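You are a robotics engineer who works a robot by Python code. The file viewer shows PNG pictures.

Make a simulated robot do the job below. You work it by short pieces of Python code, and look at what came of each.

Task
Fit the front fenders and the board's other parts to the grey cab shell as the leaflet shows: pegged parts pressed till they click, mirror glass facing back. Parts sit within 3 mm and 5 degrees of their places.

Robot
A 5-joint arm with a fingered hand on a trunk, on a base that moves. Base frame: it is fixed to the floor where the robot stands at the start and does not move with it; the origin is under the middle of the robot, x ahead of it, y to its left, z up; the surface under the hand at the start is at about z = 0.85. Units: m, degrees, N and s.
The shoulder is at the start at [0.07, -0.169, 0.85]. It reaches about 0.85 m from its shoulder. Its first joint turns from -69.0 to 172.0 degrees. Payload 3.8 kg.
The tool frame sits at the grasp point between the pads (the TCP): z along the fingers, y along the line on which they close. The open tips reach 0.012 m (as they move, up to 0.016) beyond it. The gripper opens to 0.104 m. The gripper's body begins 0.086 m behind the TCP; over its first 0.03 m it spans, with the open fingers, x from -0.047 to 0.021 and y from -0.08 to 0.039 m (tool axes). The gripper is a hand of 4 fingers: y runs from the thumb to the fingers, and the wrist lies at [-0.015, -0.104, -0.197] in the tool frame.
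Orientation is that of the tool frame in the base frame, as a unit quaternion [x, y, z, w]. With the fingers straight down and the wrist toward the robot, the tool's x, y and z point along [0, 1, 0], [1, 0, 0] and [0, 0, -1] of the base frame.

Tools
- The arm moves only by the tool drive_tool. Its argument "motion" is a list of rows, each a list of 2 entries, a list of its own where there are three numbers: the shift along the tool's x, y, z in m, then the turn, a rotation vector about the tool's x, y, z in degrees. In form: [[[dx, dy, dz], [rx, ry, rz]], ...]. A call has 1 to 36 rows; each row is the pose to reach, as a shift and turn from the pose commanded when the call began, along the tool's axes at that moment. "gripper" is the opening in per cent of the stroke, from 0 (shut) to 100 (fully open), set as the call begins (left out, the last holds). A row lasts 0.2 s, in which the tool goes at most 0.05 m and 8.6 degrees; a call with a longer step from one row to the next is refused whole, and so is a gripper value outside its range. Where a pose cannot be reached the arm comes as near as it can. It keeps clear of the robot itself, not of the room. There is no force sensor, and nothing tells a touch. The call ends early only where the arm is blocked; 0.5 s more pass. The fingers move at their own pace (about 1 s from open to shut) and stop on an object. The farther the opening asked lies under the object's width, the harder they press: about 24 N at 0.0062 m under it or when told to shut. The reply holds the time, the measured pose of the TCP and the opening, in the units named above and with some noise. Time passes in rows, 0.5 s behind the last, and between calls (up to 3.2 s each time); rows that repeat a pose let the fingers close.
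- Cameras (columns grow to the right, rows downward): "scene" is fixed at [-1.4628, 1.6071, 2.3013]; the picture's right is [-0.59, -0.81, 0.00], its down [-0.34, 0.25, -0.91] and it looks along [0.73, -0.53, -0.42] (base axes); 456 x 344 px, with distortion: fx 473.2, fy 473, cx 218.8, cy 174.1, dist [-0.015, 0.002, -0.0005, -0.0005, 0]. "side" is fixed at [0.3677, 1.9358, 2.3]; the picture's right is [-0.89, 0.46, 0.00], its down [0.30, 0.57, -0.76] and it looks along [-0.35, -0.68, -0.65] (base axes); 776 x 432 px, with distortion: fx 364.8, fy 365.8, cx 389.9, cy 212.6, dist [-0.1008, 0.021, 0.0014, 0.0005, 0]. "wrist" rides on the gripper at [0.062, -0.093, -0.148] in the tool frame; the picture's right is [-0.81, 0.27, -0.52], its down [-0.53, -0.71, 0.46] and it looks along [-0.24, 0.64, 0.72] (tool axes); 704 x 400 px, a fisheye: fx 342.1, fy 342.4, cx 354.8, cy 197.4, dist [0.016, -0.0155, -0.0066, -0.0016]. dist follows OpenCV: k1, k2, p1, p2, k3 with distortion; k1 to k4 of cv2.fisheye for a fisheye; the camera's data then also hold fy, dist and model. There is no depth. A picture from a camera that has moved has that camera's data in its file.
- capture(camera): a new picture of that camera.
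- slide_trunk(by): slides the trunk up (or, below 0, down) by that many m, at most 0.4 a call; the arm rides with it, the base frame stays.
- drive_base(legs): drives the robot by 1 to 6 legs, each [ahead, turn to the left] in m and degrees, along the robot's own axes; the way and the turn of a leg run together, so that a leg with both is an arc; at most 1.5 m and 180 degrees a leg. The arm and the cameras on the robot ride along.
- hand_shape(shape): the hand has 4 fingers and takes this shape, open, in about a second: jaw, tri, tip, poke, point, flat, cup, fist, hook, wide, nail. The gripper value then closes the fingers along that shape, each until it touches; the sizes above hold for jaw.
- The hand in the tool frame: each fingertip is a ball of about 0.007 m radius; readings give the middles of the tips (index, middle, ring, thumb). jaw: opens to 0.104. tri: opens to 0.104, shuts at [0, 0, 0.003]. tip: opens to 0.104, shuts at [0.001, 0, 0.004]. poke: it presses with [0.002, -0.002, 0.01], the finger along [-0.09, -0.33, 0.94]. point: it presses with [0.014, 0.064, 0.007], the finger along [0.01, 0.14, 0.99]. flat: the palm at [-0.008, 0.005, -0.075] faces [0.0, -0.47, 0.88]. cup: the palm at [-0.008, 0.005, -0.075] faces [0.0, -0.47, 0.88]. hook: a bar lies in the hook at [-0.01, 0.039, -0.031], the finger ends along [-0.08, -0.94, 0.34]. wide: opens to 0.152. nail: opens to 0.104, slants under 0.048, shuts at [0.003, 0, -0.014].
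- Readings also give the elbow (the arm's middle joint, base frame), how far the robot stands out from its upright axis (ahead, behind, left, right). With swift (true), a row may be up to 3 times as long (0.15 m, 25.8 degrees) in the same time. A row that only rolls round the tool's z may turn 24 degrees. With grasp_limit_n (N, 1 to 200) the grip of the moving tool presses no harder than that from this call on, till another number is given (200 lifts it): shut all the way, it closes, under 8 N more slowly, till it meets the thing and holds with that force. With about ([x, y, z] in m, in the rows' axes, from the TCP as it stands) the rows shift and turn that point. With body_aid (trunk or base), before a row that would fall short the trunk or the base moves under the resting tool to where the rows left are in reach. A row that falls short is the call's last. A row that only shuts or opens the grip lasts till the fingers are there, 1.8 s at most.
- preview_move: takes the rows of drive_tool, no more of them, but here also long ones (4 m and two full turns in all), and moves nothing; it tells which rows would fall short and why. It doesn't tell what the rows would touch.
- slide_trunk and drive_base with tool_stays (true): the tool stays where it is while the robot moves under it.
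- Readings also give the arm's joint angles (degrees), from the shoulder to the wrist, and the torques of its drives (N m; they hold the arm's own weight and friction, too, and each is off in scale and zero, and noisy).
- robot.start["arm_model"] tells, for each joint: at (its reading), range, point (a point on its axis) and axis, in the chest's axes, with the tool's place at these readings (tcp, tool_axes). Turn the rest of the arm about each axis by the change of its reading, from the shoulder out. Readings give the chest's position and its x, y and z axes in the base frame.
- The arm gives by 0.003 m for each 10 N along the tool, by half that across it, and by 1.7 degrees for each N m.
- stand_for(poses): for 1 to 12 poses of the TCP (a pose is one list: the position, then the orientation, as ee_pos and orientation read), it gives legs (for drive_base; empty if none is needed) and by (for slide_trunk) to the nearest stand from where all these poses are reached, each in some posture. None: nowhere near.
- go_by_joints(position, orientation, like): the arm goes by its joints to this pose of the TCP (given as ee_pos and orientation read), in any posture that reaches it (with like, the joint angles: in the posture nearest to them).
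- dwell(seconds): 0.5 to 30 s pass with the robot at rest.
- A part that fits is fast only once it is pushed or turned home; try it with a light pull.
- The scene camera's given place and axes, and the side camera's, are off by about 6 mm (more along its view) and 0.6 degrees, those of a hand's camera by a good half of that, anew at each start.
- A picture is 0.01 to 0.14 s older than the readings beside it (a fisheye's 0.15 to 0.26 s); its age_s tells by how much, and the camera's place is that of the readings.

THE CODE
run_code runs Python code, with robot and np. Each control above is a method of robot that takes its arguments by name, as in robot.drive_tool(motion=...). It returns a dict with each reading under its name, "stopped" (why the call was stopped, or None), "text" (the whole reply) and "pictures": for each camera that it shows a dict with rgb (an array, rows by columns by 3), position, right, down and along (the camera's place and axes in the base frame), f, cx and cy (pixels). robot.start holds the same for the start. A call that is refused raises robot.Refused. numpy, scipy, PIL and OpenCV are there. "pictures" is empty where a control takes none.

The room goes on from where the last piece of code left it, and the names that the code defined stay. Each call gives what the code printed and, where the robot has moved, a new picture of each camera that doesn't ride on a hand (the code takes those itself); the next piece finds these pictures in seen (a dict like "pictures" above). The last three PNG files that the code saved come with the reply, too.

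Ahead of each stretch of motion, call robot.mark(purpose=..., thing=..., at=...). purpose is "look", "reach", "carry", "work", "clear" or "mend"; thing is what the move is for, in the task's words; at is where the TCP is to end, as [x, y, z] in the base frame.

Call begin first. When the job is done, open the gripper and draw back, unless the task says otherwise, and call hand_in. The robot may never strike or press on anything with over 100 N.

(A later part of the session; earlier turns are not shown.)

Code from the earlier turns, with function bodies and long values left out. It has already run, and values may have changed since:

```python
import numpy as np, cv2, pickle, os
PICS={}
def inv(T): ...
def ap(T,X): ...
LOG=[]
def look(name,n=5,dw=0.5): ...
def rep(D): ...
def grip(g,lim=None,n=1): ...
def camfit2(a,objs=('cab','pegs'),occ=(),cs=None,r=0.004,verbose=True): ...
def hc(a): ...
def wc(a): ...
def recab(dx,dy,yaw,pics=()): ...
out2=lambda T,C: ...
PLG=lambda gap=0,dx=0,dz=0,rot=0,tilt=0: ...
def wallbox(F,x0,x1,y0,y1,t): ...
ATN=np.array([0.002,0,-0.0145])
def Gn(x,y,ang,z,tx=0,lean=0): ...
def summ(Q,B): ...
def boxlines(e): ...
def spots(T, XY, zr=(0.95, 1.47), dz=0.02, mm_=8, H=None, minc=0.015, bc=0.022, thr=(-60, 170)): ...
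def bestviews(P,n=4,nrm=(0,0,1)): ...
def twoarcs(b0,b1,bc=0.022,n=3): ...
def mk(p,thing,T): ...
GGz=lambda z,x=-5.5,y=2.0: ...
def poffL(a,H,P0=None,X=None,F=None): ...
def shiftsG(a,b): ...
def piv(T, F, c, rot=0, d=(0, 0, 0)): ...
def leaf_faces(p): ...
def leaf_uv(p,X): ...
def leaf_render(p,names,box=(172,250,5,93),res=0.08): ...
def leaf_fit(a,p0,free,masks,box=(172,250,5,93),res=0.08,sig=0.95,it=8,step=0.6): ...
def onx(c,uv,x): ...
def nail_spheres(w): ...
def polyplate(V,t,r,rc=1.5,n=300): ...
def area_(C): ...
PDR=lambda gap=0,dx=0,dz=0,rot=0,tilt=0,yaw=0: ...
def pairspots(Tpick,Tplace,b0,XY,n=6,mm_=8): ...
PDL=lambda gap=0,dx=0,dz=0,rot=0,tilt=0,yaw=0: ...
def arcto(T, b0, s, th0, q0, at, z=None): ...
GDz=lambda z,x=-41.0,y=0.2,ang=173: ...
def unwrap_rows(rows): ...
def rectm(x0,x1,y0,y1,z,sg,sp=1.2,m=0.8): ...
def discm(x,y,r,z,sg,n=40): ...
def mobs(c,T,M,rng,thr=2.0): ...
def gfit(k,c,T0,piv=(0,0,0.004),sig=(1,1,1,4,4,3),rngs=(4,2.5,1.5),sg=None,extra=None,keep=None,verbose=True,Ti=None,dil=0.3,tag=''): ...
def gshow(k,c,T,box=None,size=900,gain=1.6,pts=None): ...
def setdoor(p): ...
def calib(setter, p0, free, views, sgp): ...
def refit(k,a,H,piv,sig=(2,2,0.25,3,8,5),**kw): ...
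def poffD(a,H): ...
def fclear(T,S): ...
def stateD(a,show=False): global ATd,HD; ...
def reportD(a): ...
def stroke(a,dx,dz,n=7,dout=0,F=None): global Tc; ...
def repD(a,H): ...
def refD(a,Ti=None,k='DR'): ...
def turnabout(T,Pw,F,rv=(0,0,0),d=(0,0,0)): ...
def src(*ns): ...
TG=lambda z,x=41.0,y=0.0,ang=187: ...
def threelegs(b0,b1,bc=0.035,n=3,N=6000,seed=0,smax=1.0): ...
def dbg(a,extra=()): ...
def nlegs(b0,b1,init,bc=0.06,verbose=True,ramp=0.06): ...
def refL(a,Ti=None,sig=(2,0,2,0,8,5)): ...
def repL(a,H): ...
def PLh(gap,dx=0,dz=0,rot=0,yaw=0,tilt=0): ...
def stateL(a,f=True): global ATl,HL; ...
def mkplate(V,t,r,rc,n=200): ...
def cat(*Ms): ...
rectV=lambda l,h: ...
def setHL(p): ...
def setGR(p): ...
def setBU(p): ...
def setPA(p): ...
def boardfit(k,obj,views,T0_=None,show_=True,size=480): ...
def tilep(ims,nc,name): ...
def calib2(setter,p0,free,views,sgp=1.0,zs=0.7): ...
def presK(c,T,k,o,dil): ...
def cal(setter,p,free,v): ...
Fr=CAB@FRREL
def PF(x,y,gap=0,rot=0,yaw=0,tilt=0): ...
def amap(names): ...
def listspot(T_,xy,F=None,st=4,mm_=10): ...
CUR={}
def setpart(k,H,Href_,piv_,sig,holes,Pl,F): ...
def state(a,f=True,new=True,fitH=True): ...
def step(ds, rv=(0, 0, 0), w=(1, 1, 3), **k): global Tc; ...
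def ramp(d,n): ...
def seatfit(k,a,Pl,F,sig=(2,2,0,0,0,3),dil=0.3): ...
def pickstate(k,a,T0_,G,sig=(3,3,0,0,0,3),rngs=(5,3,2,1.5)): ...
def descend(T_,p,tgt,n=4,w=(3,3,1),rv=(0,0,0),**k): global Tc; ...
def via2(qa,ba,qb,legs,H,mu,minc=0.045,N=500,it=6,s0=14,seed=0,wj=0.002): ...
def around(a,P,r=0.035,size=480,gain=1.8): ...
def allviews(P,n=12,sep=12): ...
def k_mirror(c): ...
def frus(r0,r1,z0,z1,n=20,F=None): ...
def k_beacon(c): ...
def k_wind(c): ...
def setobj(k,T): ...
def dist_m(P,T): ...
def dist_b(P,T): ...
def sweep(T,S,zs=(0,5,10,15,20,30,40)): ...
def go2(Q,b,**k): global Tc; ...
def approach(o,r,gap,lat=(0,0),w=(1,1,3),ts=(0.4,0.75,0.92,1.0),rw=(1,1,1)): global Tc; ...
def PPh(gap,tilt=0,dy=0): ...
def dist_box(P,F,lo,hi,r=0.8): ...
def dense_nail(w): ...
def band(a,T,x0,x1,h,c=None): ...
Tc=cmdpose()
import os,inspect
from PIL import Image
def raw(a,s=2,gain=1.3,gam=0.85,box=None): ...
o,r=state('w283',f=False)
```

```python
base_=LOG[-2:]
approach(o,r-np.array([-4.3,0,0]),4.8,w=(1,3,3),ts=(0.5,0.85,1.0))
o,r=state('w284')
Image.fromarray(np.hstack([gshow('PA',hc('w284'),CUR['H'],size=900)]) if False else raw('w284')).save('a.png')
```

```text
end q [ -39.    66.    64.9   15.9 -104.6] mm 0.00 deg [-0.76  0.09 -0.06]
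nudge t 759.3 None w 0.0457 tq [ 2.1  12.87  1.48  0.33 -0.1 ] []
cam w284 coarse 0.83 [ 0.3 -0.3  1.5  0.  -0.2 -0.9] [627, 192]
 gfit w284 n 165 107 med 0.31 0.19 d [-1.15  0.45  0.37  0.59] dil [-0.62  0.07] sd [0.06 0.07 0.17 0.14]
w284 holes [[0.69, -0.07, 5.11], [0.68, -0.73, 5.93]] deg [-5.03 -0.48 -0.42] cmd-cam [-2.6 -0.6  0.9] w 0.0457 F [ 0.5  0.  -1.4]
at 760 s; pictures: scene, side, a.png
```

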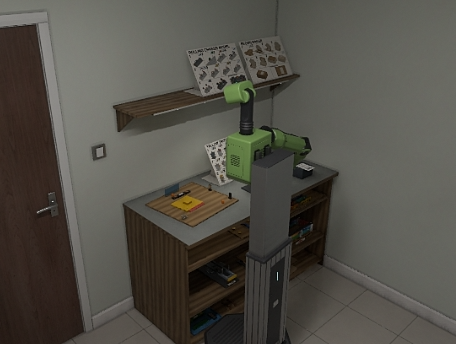

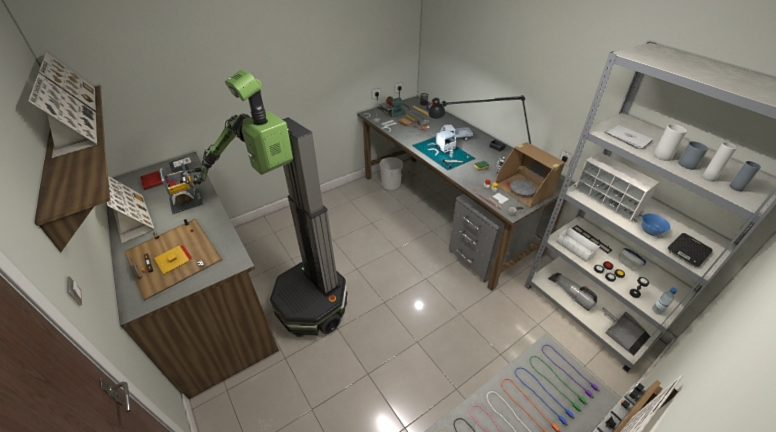

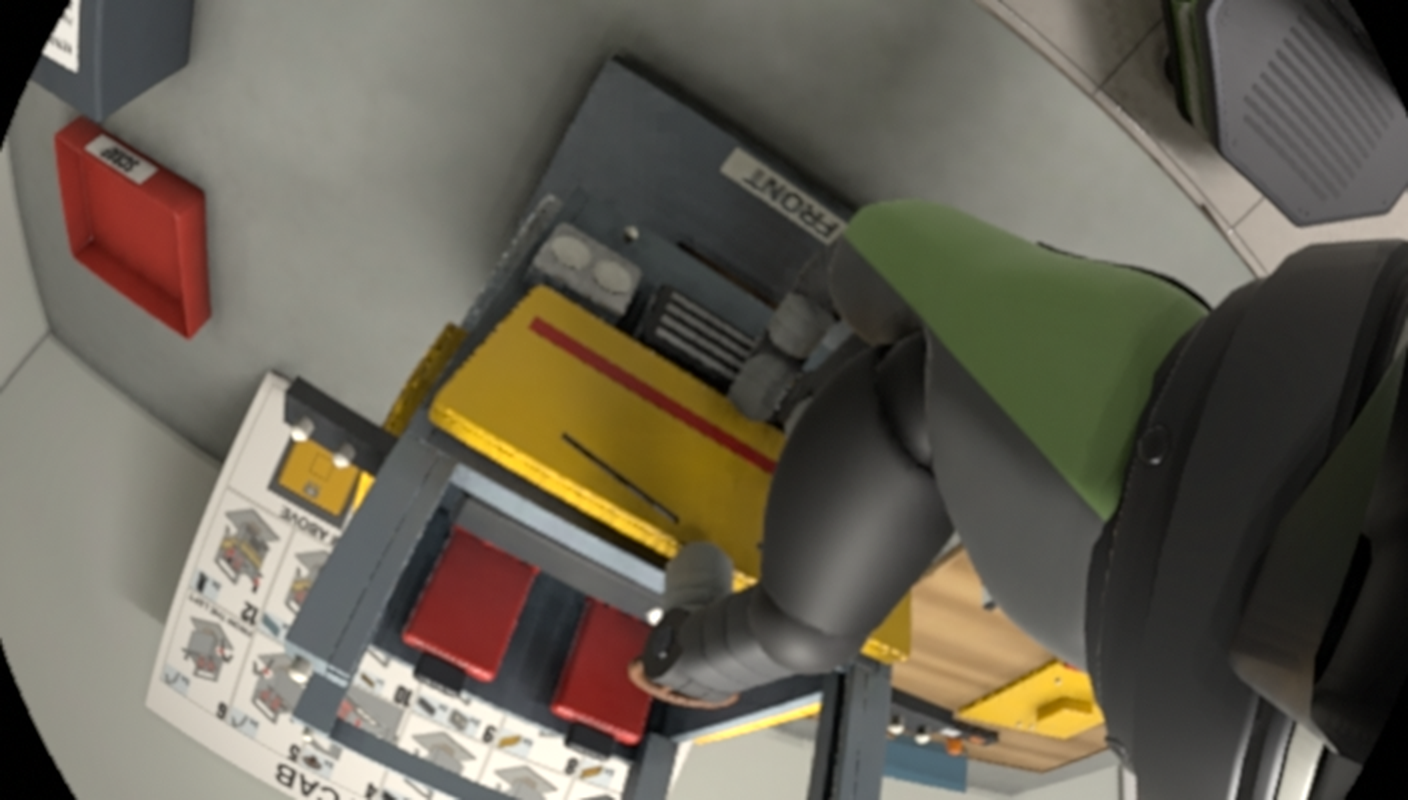

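```python
mk('work','front panel',PPh(1.5)@inv(CUR['H']))
base_=LOG[-2:]
step([[-0.6,0.35,-0.9],[-0.7,0.4,-2.2],[-0.7,0.4,-3.6]],rv=(0.3,0.3,0.3),w=(1,3,3))
o,r=state('w285')
Image.fromarray(raw('w285')).save('a.png')
```

```text
end q [ -37.5   65.    64.2   16.2 -106.2] mm 0.00 deg [ 0.86 -0.1   0.07]
nudge t 760.6 None w 0.0426 tq [ 2.86 14.3   2.56  0.51 -0.03] []
cam w285 coarse 0.79 [-1.9  0.1 -0.3 -2.   2.7 -3.9] [596, 154]
 gfit w285 n 164 107 med 0.30 0.15 d [-0.7   0.58 -1.28 -0.29] dil [-0.39  0.13] sd [0.06 0.07 0.15 0.14]
w285 holes [[0.4, 0.0, 2.12], [0.33, -0.98, 5.72]] deg [-4.19 -2.13 -0.67] cmd-cam [-2.3 -0.1 -1. ] w 0.0426 F [ 0.1  1.3 -2.4]
at 761 s; pictures: scene, side, a.png
```

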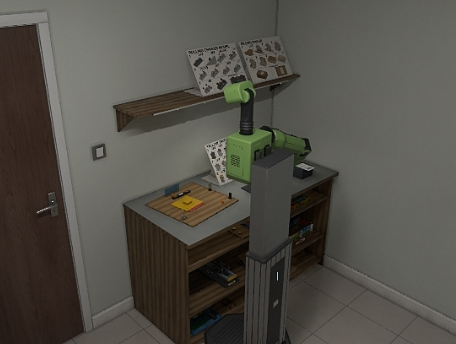

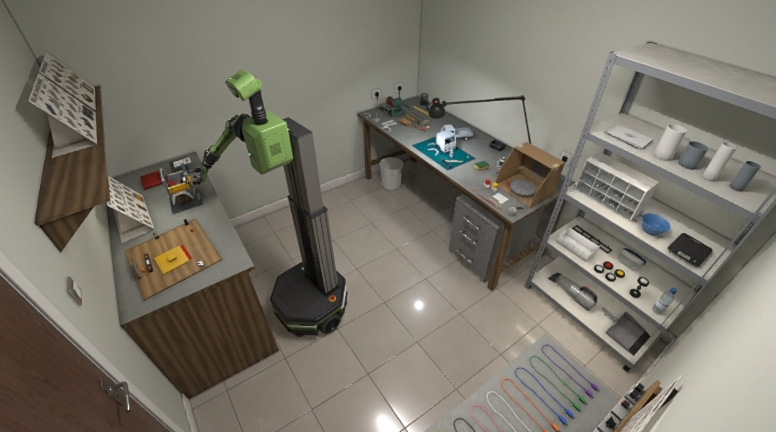

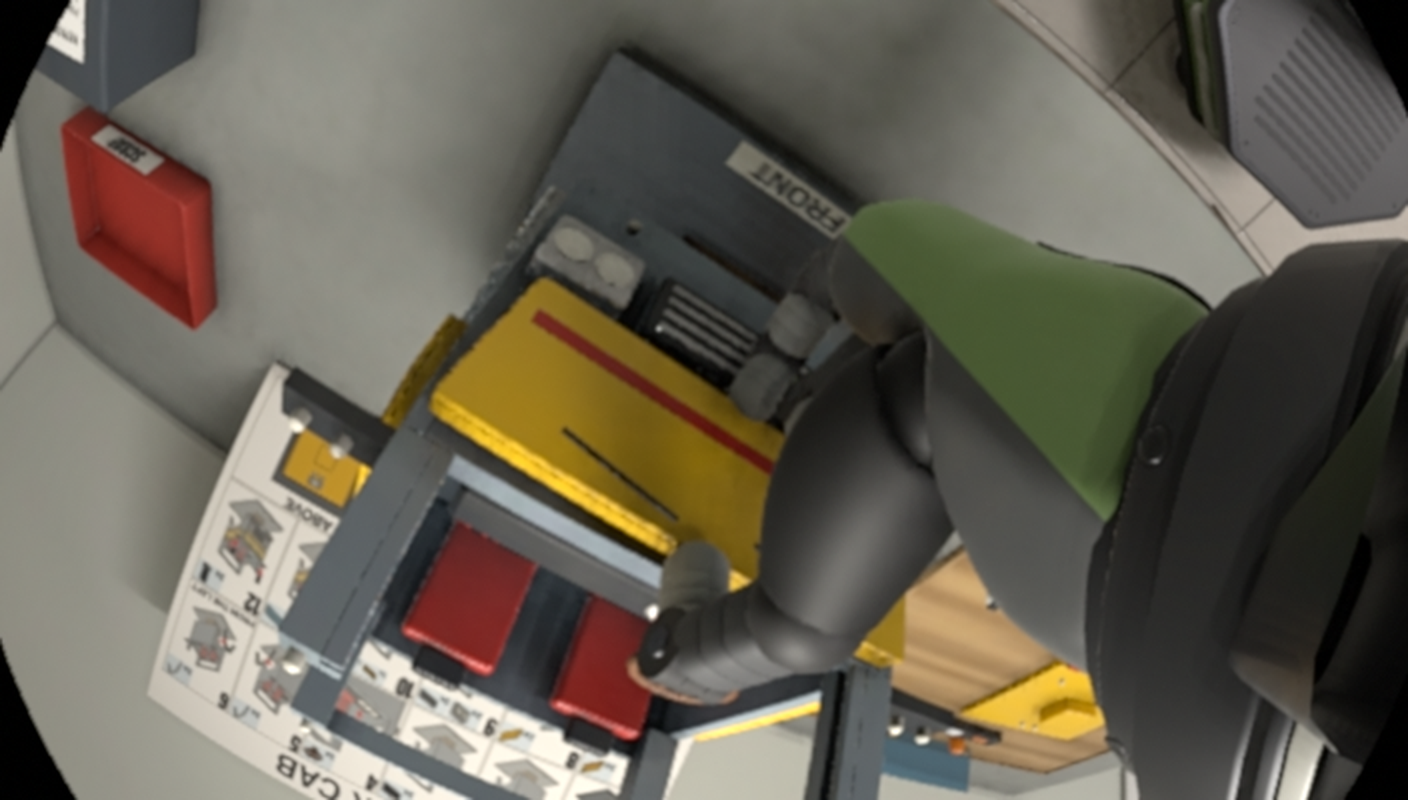

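```python
step([[-0.15,0.35,0.1],[-0.3,0.7,0.0]],rv=(0,0.3,0.85),w=(1,3,3))
o,r=state('w286')
Image.fromarray(raw('w286')).save('a.png')
```

```text
end q [ -38.1   65.5   64.8   15.5 -106.4] mm 0.00 deg [-0.54  0.06 -0.04]
nudge t 761.7 None w 0.0426 tq [ 1.82 14.83  2.85  0.61 -0.14] []
cam w286 coarse 0.80 [-1.5 -0.9  0.6 -3.   0.7 -2.2] [602, 174]
 gfit w286 n 167 107 med 0.31 0.15 d [-0.47  0.65 -1.63 -0.88] dil [-0.42  0.07] sd [0.06 0.07 0.16 0.14]
w286 holes [[0.3, 0.04, 2.21], [0.24, -0.92, 5.7]] deg [-4.29 -2.07 -0.65] cmd-cam [-2.1  0.5 -0.9] w 0.0426 F [-0.7  2.4 -1.3]
at 762 s; pictures: scene, side, a.png
```

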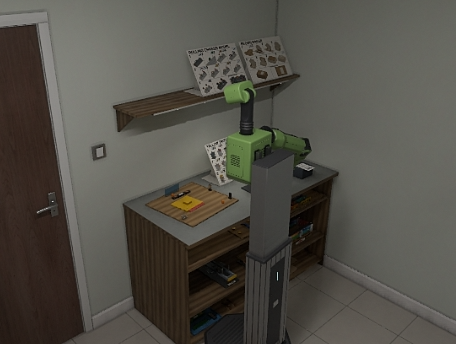

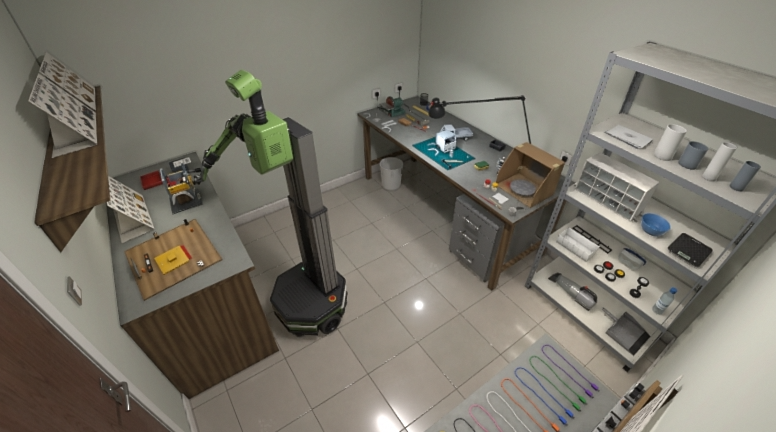

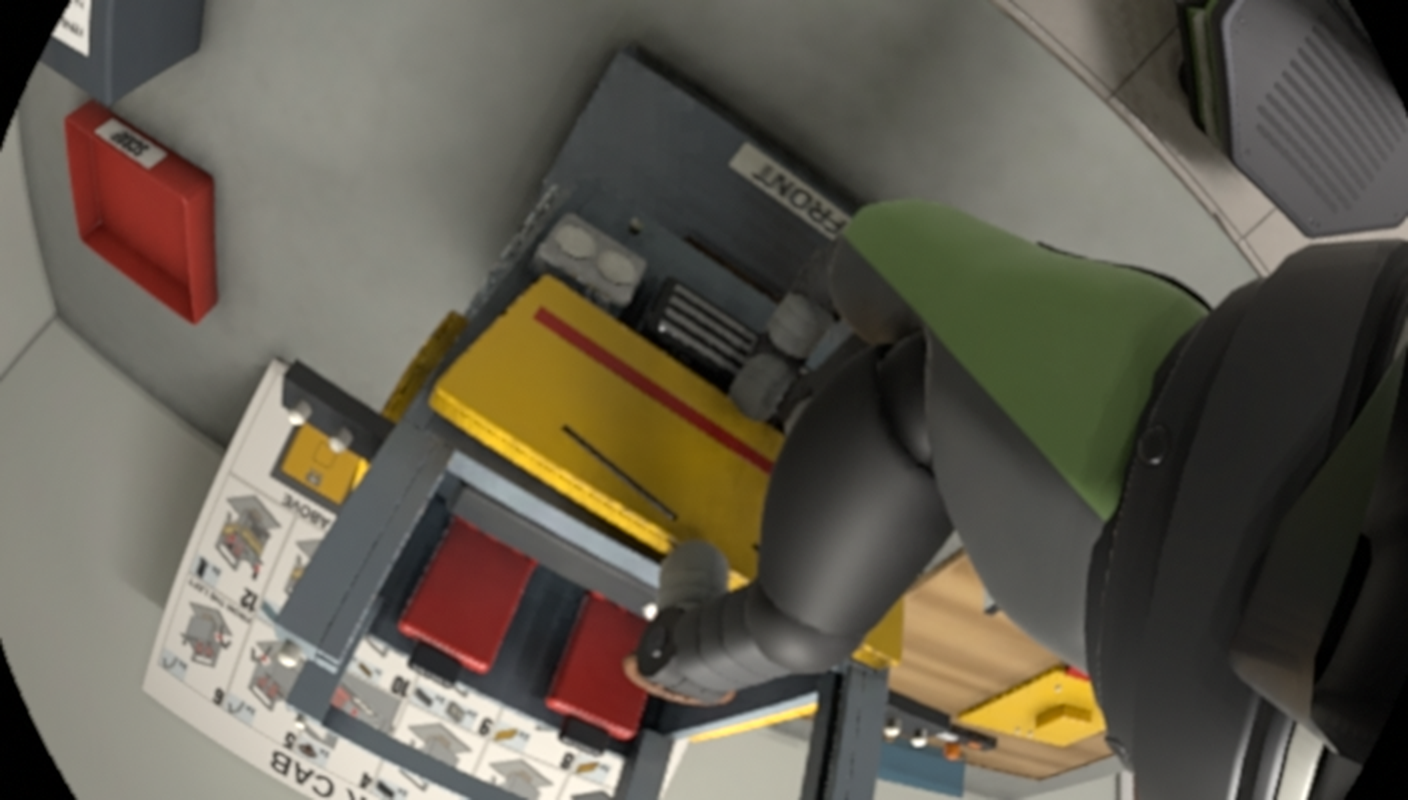

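```python
im=gshow('PA',hc('w286'),CUR['H'],size=1400)
print(type(im), getattr(im,'shape',None))
Image.fromarray(im).save('a.png')
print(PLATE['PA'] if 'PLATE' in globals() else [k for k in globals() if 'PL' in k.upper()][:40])
```

```text
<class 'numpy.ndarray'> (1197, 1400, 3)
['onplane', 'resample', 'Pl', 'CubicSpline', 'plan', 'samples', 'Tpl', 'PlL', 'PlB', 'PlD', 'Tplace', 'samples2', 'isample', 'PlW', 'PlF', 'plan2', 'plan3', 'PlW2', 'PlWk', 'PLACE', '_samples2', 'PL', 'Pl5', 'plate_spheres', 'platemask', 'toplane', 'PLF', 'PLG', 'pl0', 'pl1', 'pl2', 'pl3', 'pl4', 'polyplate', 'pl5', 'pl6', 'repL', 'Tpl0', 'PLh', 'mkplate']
at 762 s; pictures: a.png
```

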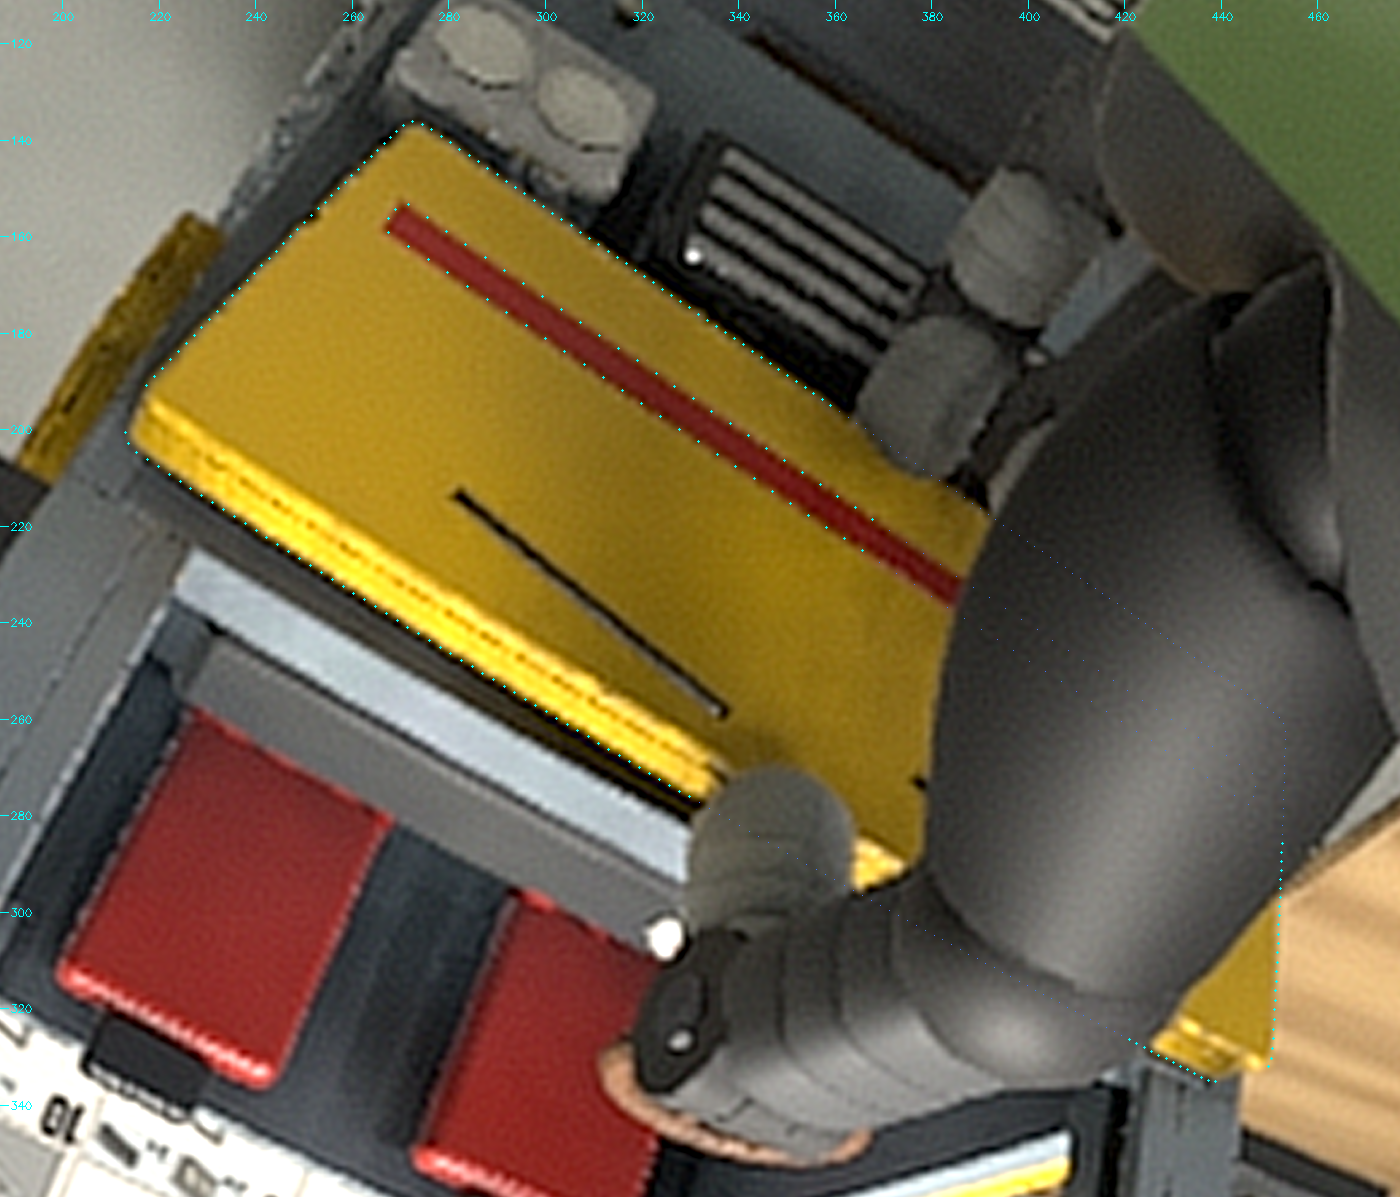

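```python
print(CUR['sig'],CUR['piv'])
step([[0,0.4,0.1],[0,0.8,0.1]],rv=(0,0.0,0.9),w=(1,3,3))
o,r=state('w287')
Image.fromarray(gshow('PA',hc('w287'),CUR['H'],size=1000)).save('a.png')
```

```text
(2, 0, 2, 0, 6, 5) (0, 0, 0.006)
end q [ -39.    66.3   65.8   14.1 -106.2] mm 0.00 deg [-0.84  0.08 -0.06]
nudge t 762.7 None w 0.0426 tq [ 1.85 14.36  3.08  0.61 -0.05] []
cam w287 coarse 0.80 [ 0.4  0.3  0.1 -0.  -2.1 -0.4] [615, 194]
 gfit w287 n 168 107 med 0.27 0.15 d [-0.31  0.55 -0.16 -0.91] dil [-0.45  0.1 ] sd [0.06 0.07 0.16 0.14]
w287 holes [[-0.07, 0.24, 1.81], [-0.08, 0.62, 3.29]] deg [-5.21 -0.89  0.19] cmd-cam [-1.8  0.4  0.5] w 0.0426 F [-1.2  2.  -0.9]
at 763 s; pictures: scene, side, a.png
```

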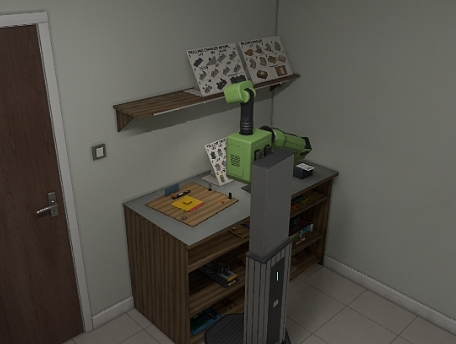

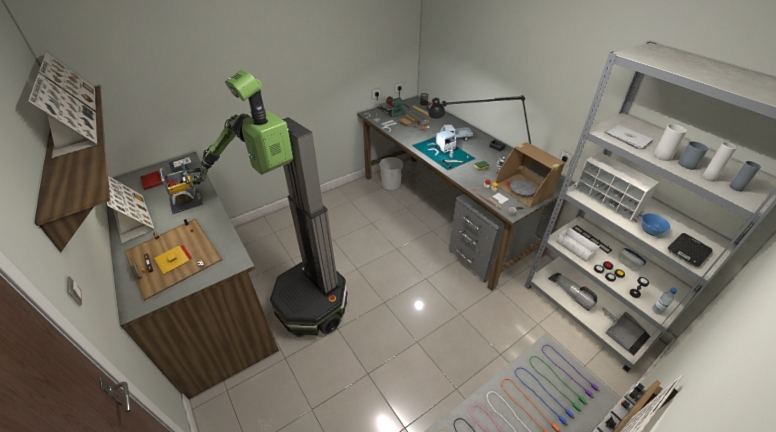

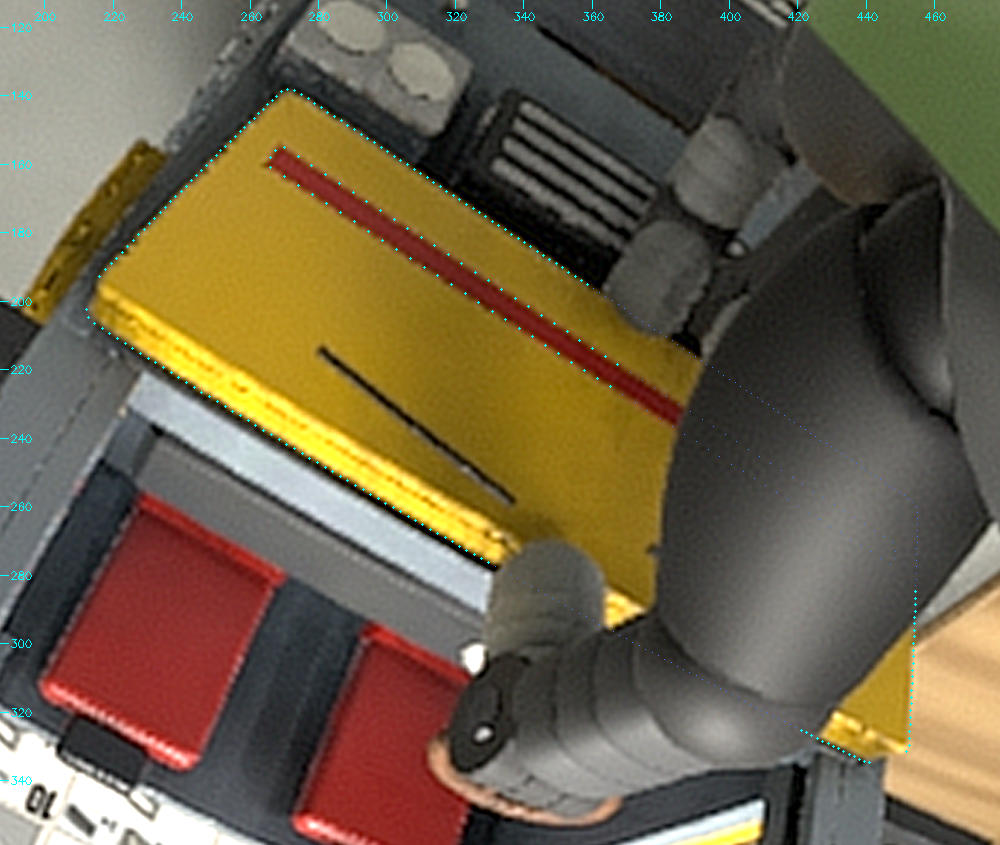

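```python
step([[0,-0.2,-0.8],[0,-0.4,-1.6],[0,-0.4,-2.3]],rv=(0.9,0.4,0.0),w=(1,3,3))
o,r=state('w288')
Image.fromarray(gshow('PA',hc('w288'),CUR['H'],size=1000)).save('a.png')
```

```text
end q [ -37.3   65.    64.4   15.5 -108. ] mm 0.00 deg [ 0.54 -0.06  0.04]
nudge t 764.1 None w 0.0427 tq [ 3.28 15.05  3.21  0.44 -0.03] []
cam w288 coarse 0.80 [-1.8 -1.8  1.1 -0.7  3.3 -1.9] [599, 206]
 gfit w288 n 169 107 med 0.25 0.16 d [-0.55  0.77 -0.69 -0.64] dil [-0.25  0.17] sd [0.07 0.07 0.16 0.13]
w288 holes [[0.18, 0.03, 2.38], [0.16, 0.94, 3.51]] deg [-4.27 -0.69  0.52] cmd-cam [-2.2  0.1 -2.1] w 0.0433 F [ 0.   1.2 -4. ]
at 765 s; pictures: scene, side, a.png
```

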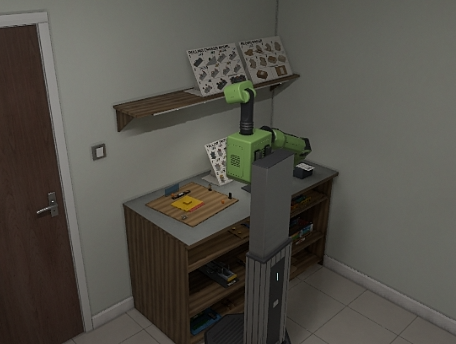

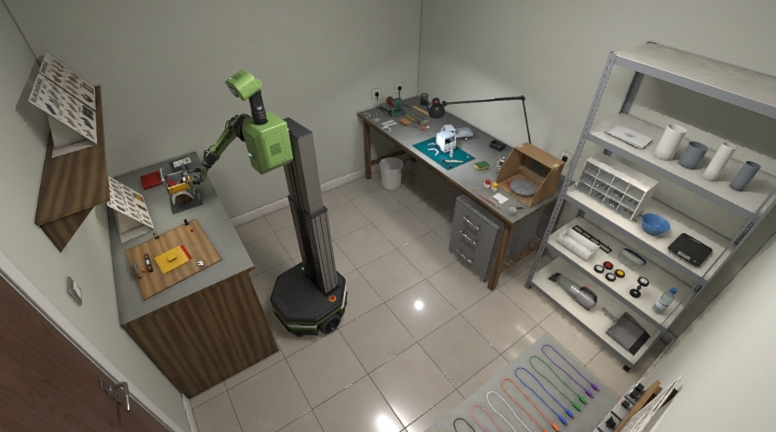

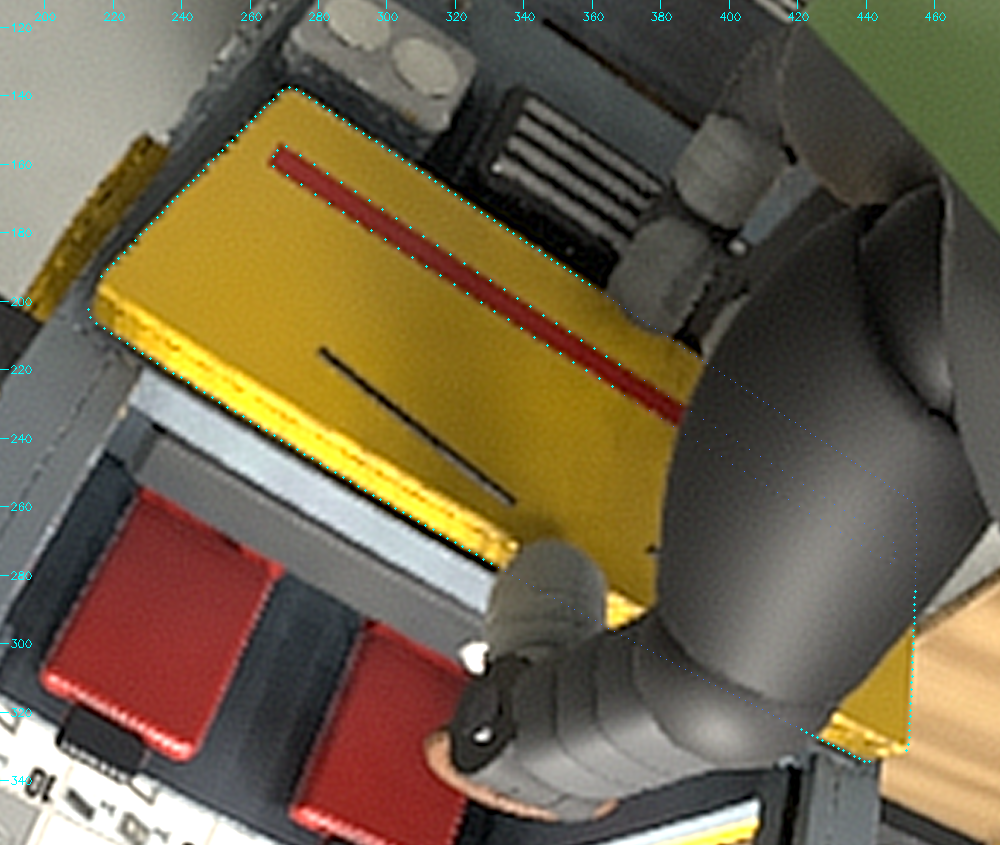

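```python
step([[0,0.0,-0.4],[0,0.0,-0.9]],rv=(-1.6,0.3,-0.2),w=(1,3,3))
o,r=state('w289')
Image.fromarray(gshow('PA',hc('w289'),CUR['H'],size=1000)).save('a.png')
```

```text
end q [ -36.7   64.6   63.9   15.9 -108.5] mm 0.01 deg [ 2.07 -0.23  0.16]
nudge t 765.3 None w 0.0432 tq [ 3.75 13.94  3.89  0.68 -0.15] []
cam w289 coarse 0.80 [-0.6 -0.1  0.4 -2.7  1.1 -1. ] [612, 190]
 gfit w289 n 169 108 med 0.31 0.22 d [-0.46  0.83 -0.86 -0.34] dil [-0.09  0.17] sd [0.07 0.06 0.16 0.13]
w289 holes [[0.09, -0.09, 2.44], [0.08, 1.02, 3.67]] deg [-3.82 -0.76  0.64] cmd-cam [-2.   0.1 -3. ] w 0.0435 F [-1.3 -0.5 -5.9]
at 766 s; pictures: scene, side, a.png
```

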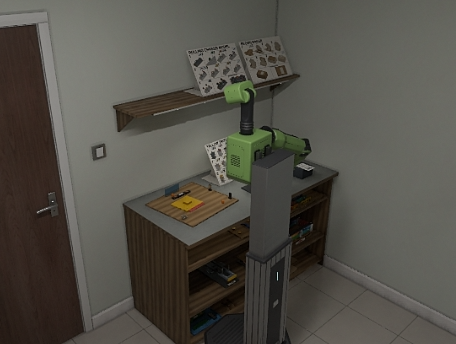

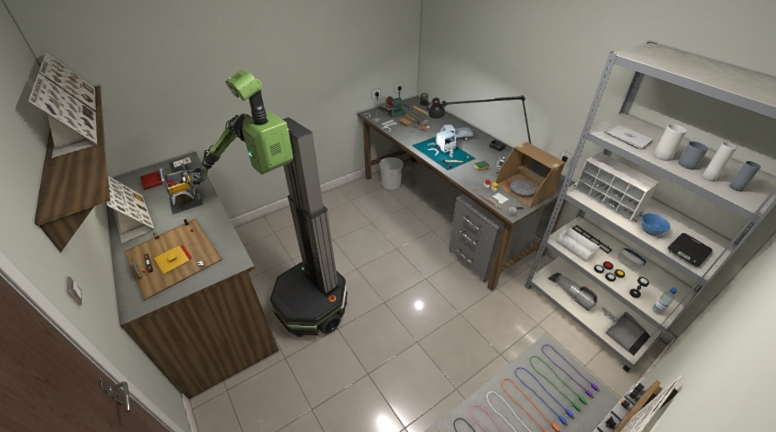

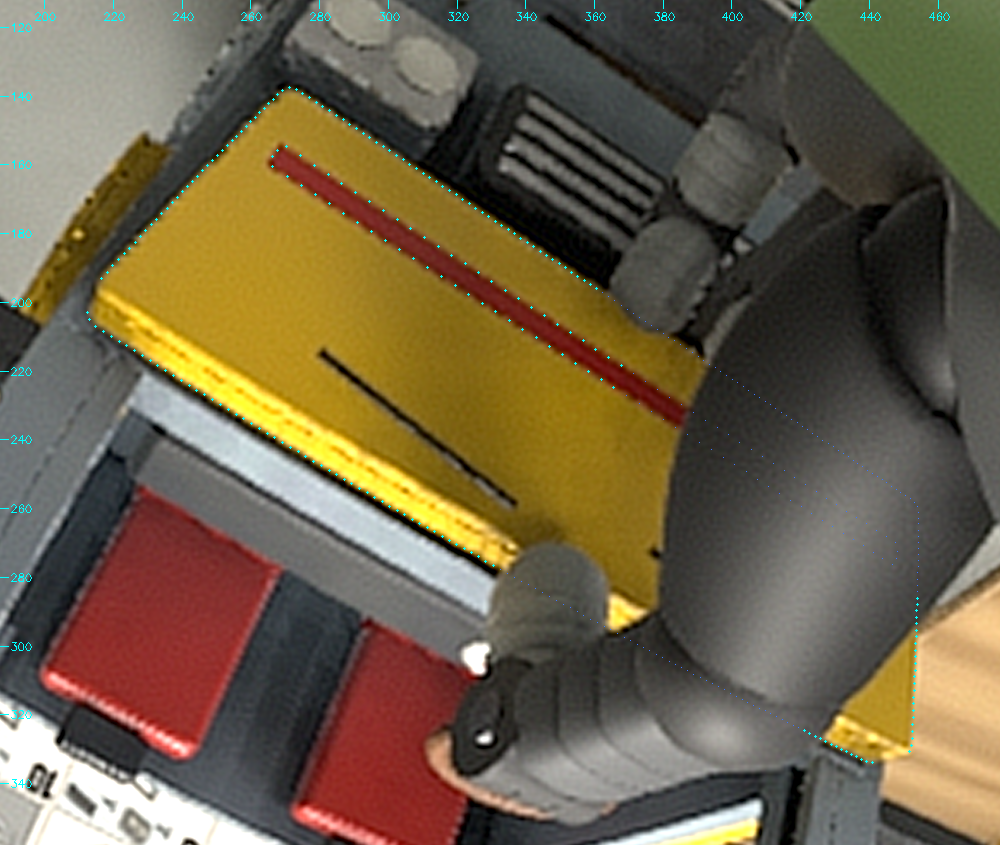

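```python
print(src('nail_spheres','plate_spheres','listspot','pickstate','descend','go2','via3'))
print(ATN)
print([ (l['gripper_width'],np.round(np.array(l['fingertips'])*1000,1).tolist()) for l in LOG[-2:]])
# history of nail tips vs width
seenw={}
for l in LOG[-400:]:
    seenw[round(l['gripper_width']*1000)]=np.round(np.array(l['fingertips'])*1000,0).tolist()
for k_ in sorted(seenw): print(k_,seenw[k_])
```

```text
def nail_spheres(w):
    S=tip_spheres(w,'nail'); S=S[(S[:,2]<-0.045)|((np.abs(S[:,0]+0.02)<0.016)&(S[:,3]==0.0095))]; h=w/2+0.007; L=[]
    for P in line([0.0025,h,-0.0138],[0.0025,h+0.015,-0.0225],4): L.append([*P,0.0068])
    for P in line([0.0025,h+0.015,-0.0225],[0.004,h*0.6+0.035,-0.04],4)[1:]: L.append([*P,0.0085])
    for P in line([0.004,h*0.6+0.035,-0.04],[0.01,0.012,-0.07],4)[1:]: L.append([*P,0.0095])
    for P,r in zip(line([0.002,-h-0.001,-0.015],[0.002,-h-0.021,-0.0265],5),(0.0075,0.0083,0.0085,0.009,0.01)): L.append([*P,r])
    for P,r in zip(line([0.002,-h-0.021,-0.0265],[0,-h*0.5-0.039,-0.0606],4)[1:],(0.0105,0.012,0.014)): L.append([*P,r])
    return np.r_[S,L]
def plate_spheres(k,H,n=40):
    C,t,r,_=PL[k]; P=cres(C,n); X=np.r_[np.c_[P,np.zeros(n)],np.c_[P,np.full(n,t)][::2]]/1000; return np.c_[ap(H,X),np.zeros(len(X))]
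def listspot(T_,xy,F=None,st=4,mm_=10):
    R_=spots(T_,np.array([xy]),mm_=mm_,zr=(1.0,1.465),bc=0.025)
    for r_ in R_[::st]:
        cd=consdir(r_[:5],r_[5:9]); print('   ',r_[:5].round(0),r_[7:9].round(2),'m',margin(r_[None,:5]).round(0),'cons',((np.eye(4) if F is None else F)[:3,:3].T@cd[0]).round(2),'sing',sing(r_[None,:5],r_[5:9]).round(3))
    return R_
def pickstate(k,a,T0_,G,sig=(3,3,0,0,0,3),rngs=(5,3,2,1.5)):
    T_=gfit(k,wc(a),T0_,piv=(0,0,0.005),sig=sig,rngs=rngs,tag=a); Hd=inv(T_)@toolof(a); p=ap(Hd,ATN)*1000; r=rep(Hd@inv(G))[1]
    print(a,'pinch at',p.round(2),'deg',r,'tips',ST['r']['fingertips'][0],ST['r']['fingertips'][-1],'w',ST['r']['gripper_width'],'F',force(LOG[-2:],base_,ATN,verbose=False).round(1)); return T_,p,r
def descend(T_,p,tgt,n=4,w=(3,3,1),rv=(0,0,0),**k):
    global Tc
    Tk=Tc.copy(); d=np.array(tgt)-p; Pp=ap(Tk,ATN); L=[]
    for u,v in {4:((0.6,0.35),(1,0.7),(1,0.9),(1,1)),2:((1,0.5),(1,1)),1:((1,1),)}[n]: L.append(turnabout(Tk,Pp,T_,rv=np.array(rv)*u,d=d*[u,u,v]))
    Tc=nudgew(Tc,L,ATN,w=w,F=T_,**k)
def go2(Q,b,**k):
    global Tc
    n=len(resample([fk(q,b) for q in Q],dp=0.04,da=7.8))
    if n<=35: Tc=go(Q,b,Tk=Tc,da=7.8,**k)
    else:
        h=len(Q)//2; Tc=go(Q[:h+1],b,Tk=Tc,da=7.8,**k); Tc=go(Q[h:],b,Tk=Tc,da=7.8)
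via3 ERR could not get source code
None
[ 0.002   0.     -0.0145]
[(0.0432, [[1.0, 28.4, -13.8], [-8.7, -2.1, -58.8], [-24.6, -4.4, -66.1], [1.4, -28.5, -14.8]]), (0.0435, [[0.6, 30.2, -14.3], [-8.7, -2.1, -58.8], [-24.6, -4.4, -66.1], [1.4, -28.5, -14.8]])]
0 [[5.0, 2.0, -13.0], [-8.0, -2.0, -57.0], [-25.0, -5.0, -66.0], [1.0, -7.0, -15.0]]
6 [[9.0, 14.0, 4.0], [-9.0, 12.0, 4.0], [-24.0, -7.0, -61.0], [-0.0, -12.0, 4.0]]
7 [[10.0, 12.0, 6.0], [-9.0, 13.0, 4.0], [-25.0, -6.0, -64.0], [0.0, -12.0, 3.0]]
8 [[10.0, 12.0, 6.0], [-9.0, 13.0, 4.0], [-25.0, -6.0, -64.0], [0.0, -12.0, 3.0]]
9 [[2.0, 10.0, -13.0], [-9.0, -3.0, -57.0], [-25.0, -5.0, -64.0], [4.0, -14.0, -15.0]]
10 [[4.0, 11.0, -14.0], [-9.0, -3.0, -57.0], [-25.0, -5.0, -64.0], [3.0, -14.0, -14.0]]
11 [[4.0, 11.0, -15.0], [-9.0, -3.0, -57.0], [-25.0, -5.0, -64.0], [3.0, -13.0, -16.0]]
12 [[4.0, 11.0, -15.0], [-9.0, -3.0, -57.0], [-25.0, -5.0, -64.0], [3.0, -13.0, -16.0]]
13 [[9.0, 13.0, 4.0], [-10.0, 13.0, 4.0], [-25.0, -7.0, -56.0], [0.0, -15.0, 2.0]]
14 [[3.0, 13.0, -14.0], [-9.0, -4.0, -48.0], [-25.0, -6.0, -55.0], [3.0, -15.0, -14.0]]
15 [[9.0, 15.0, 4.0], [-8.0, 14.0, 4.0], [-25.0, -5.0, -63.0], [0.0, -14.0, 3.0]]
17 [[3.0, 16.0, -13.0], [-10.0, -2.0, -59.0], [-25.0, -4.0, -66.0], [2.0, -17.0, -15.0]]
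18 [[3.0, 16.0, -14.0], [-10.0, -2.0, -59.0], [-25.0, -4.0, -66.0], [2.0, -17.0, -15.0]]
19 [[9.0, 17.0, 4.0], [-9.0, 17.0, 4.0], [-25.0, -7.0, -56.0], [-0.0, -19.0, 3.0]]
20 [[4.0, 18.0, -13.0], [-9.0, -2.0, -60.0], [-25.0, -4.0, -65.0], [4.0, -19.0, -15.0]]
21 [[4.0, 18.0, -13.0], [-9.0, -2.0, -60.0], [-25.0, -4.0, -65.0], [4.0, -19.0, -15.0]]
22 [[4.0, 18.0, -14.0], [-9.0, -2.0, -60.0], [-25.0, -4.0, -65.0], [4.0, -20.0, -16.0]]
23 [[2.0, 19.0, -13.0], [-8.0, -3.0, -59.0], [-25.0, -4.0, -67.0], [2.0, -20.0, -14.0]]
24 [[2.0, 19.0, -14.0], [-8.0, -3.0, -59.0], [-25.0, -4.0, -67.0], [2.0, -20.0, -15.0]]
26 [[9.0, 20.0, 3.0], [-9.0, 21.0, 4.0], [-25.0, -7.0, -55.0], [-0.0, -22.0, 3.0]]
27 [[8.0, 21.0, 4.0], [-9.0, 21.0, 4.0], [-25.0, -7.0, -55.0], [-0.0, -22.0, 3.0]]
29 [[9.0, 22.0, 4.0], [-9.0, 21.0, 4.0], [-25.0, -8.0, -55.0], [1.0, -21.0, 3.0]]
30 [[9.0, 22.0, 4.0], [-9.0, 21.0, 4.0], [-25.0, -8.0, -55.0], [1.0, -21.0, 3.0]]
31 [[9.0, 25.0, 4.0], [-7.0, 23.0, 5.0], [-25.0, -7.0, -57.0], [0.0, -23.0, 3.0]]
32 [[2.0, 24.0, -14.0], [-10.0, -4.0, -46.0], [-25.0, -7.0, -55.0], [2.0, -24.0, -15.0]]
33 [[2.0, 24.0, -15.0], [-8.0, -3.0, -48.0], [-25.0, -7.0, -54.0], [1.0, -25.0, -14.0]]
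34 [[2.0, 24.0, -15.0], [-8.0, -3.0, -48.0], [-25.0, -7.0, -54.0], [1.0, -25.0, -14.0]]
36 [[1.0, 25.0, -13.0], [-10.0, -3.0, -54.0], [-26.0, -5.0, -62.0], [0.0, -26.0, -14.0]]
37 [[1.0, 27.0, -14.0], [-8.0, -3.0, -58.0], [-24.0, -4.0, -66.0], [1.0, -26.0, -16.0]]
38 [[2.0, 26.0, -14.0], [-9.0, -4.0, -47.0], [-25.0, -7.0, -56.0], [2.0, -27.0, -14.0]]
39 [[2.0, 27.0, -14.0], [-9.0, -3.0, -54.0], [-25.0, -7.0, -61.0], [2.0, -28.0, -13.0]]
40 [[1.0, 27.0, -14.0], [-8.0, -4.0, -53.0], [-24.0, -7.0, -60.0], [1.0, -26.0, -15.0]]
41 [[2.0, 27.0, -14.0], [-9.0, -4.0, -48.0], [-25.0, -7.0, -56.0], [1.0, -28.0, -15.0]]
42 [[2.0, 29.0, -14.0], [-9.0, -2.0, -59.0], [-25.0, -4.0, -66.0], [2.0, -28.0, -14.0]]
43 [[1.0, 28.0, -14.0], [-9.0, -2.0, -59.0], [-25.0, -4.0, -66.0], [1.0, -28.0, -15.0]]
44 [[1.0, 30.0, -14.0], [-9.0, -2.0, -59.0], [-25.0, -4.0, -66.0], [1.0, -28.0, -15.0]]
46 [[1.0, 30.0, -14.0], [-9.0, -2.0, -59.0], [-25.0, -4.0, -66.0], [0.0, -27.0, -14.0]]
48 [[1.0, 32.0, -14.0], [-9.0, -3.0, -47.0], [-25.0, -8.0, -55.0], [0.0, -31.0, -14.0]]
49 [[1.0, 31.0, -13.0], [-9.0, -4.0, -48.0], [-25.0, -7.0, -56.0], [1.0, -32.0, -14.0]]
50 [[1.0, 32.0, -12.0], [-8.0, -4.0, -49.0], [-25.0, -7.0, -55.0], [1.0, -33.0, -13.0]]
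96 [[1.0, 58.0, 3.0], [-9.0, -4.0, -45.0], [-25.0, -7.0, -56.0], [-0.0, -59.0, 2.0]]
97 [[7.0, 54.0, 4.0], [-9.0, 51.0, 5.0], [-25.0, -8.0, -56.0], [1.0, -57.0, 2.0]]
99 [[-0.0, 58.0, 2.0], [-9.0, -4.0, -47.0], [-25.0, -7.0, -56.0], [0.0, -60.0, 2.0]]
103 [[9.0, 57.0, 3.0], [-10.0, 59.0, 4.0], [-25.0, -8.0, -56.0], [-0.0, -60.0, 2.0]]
at 766 s; pictures: none, as the robot has not moved
```

```python
mk('work','front panel',PPh(14)@inv(CUR['H']))
step([[0,0.1,1.5],[0,0.2,2.8]],rv=(-1.0,0,0),w=(1,3,3))
grip(48.5,n=2)
Tk0=Tc.copy()
step([[0,0,2],[0,0,5],[0,0,9],[0,1.5,13]],rv=(-2,0,0),w=(1,1,1))
look('w290'); camfit2('w290',['cab','pegs'],occ=())
Tp_=gfit('PA',wc('w290'),PPh(2,0),piv=(0,0.008,0),sig=(1,0.7,3,5,2,1.5),rngs=(4,3,2,1.5),tag='w290')
print((ap(Tp_,CUR['holes'])-ap(CUR['Pl'],CUR['holes']))@Fr[:3,:3]*1000, rep(inv(CUR['Pl'])@Tp_))
Image.fromarray(gshow('PA',wc('w290'),Tp_,size=1200)).save('a.png')
```

```text
end q [ -38.3   65.7   64.9   15.2 -107.2] mm 0.00 deg [-0.23  0.03 -0.02]
nudge t 766.6 None w 0.0432 tq [ 2.85 13.39  2.22  0.67 -0.16] []
grip t 767.9 w 0.0513 tips [0.0018, 0.0309, -0.0104] [0.0008, -0.0305, -0.0128] None
end q [ -43.5   69.4   65.8   17.8 -103.3] mm 0.01 deg [-1.7   2.13 -1.46]
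nudge t 769.3 None w 0.0502 tq [ 1.27 12.26  1.18  0.31 -0.03] []
cam w290 coarse 0.79 [ 0.4  0.8  0.1 -2.  -1.6 -1.4] [614, 252]
 gfit w290 n 169 123 med 0.23 0.14 d [-0.39 -2.78 -1.8   0.62  0.37 -0.23] dil [0.8  0.14] sd [0.16 0.42 0.45 0.59 0.33 0.29]
[[-0.3871 -2.59    0.5041]
 [-0.3898 -2.9631 -0.1085]] (array([-0.42, -2.78,  0.11]), array([ 0.62,  0.37, -0.23]))
at 770 s; pictures: scene, side, a.png
```

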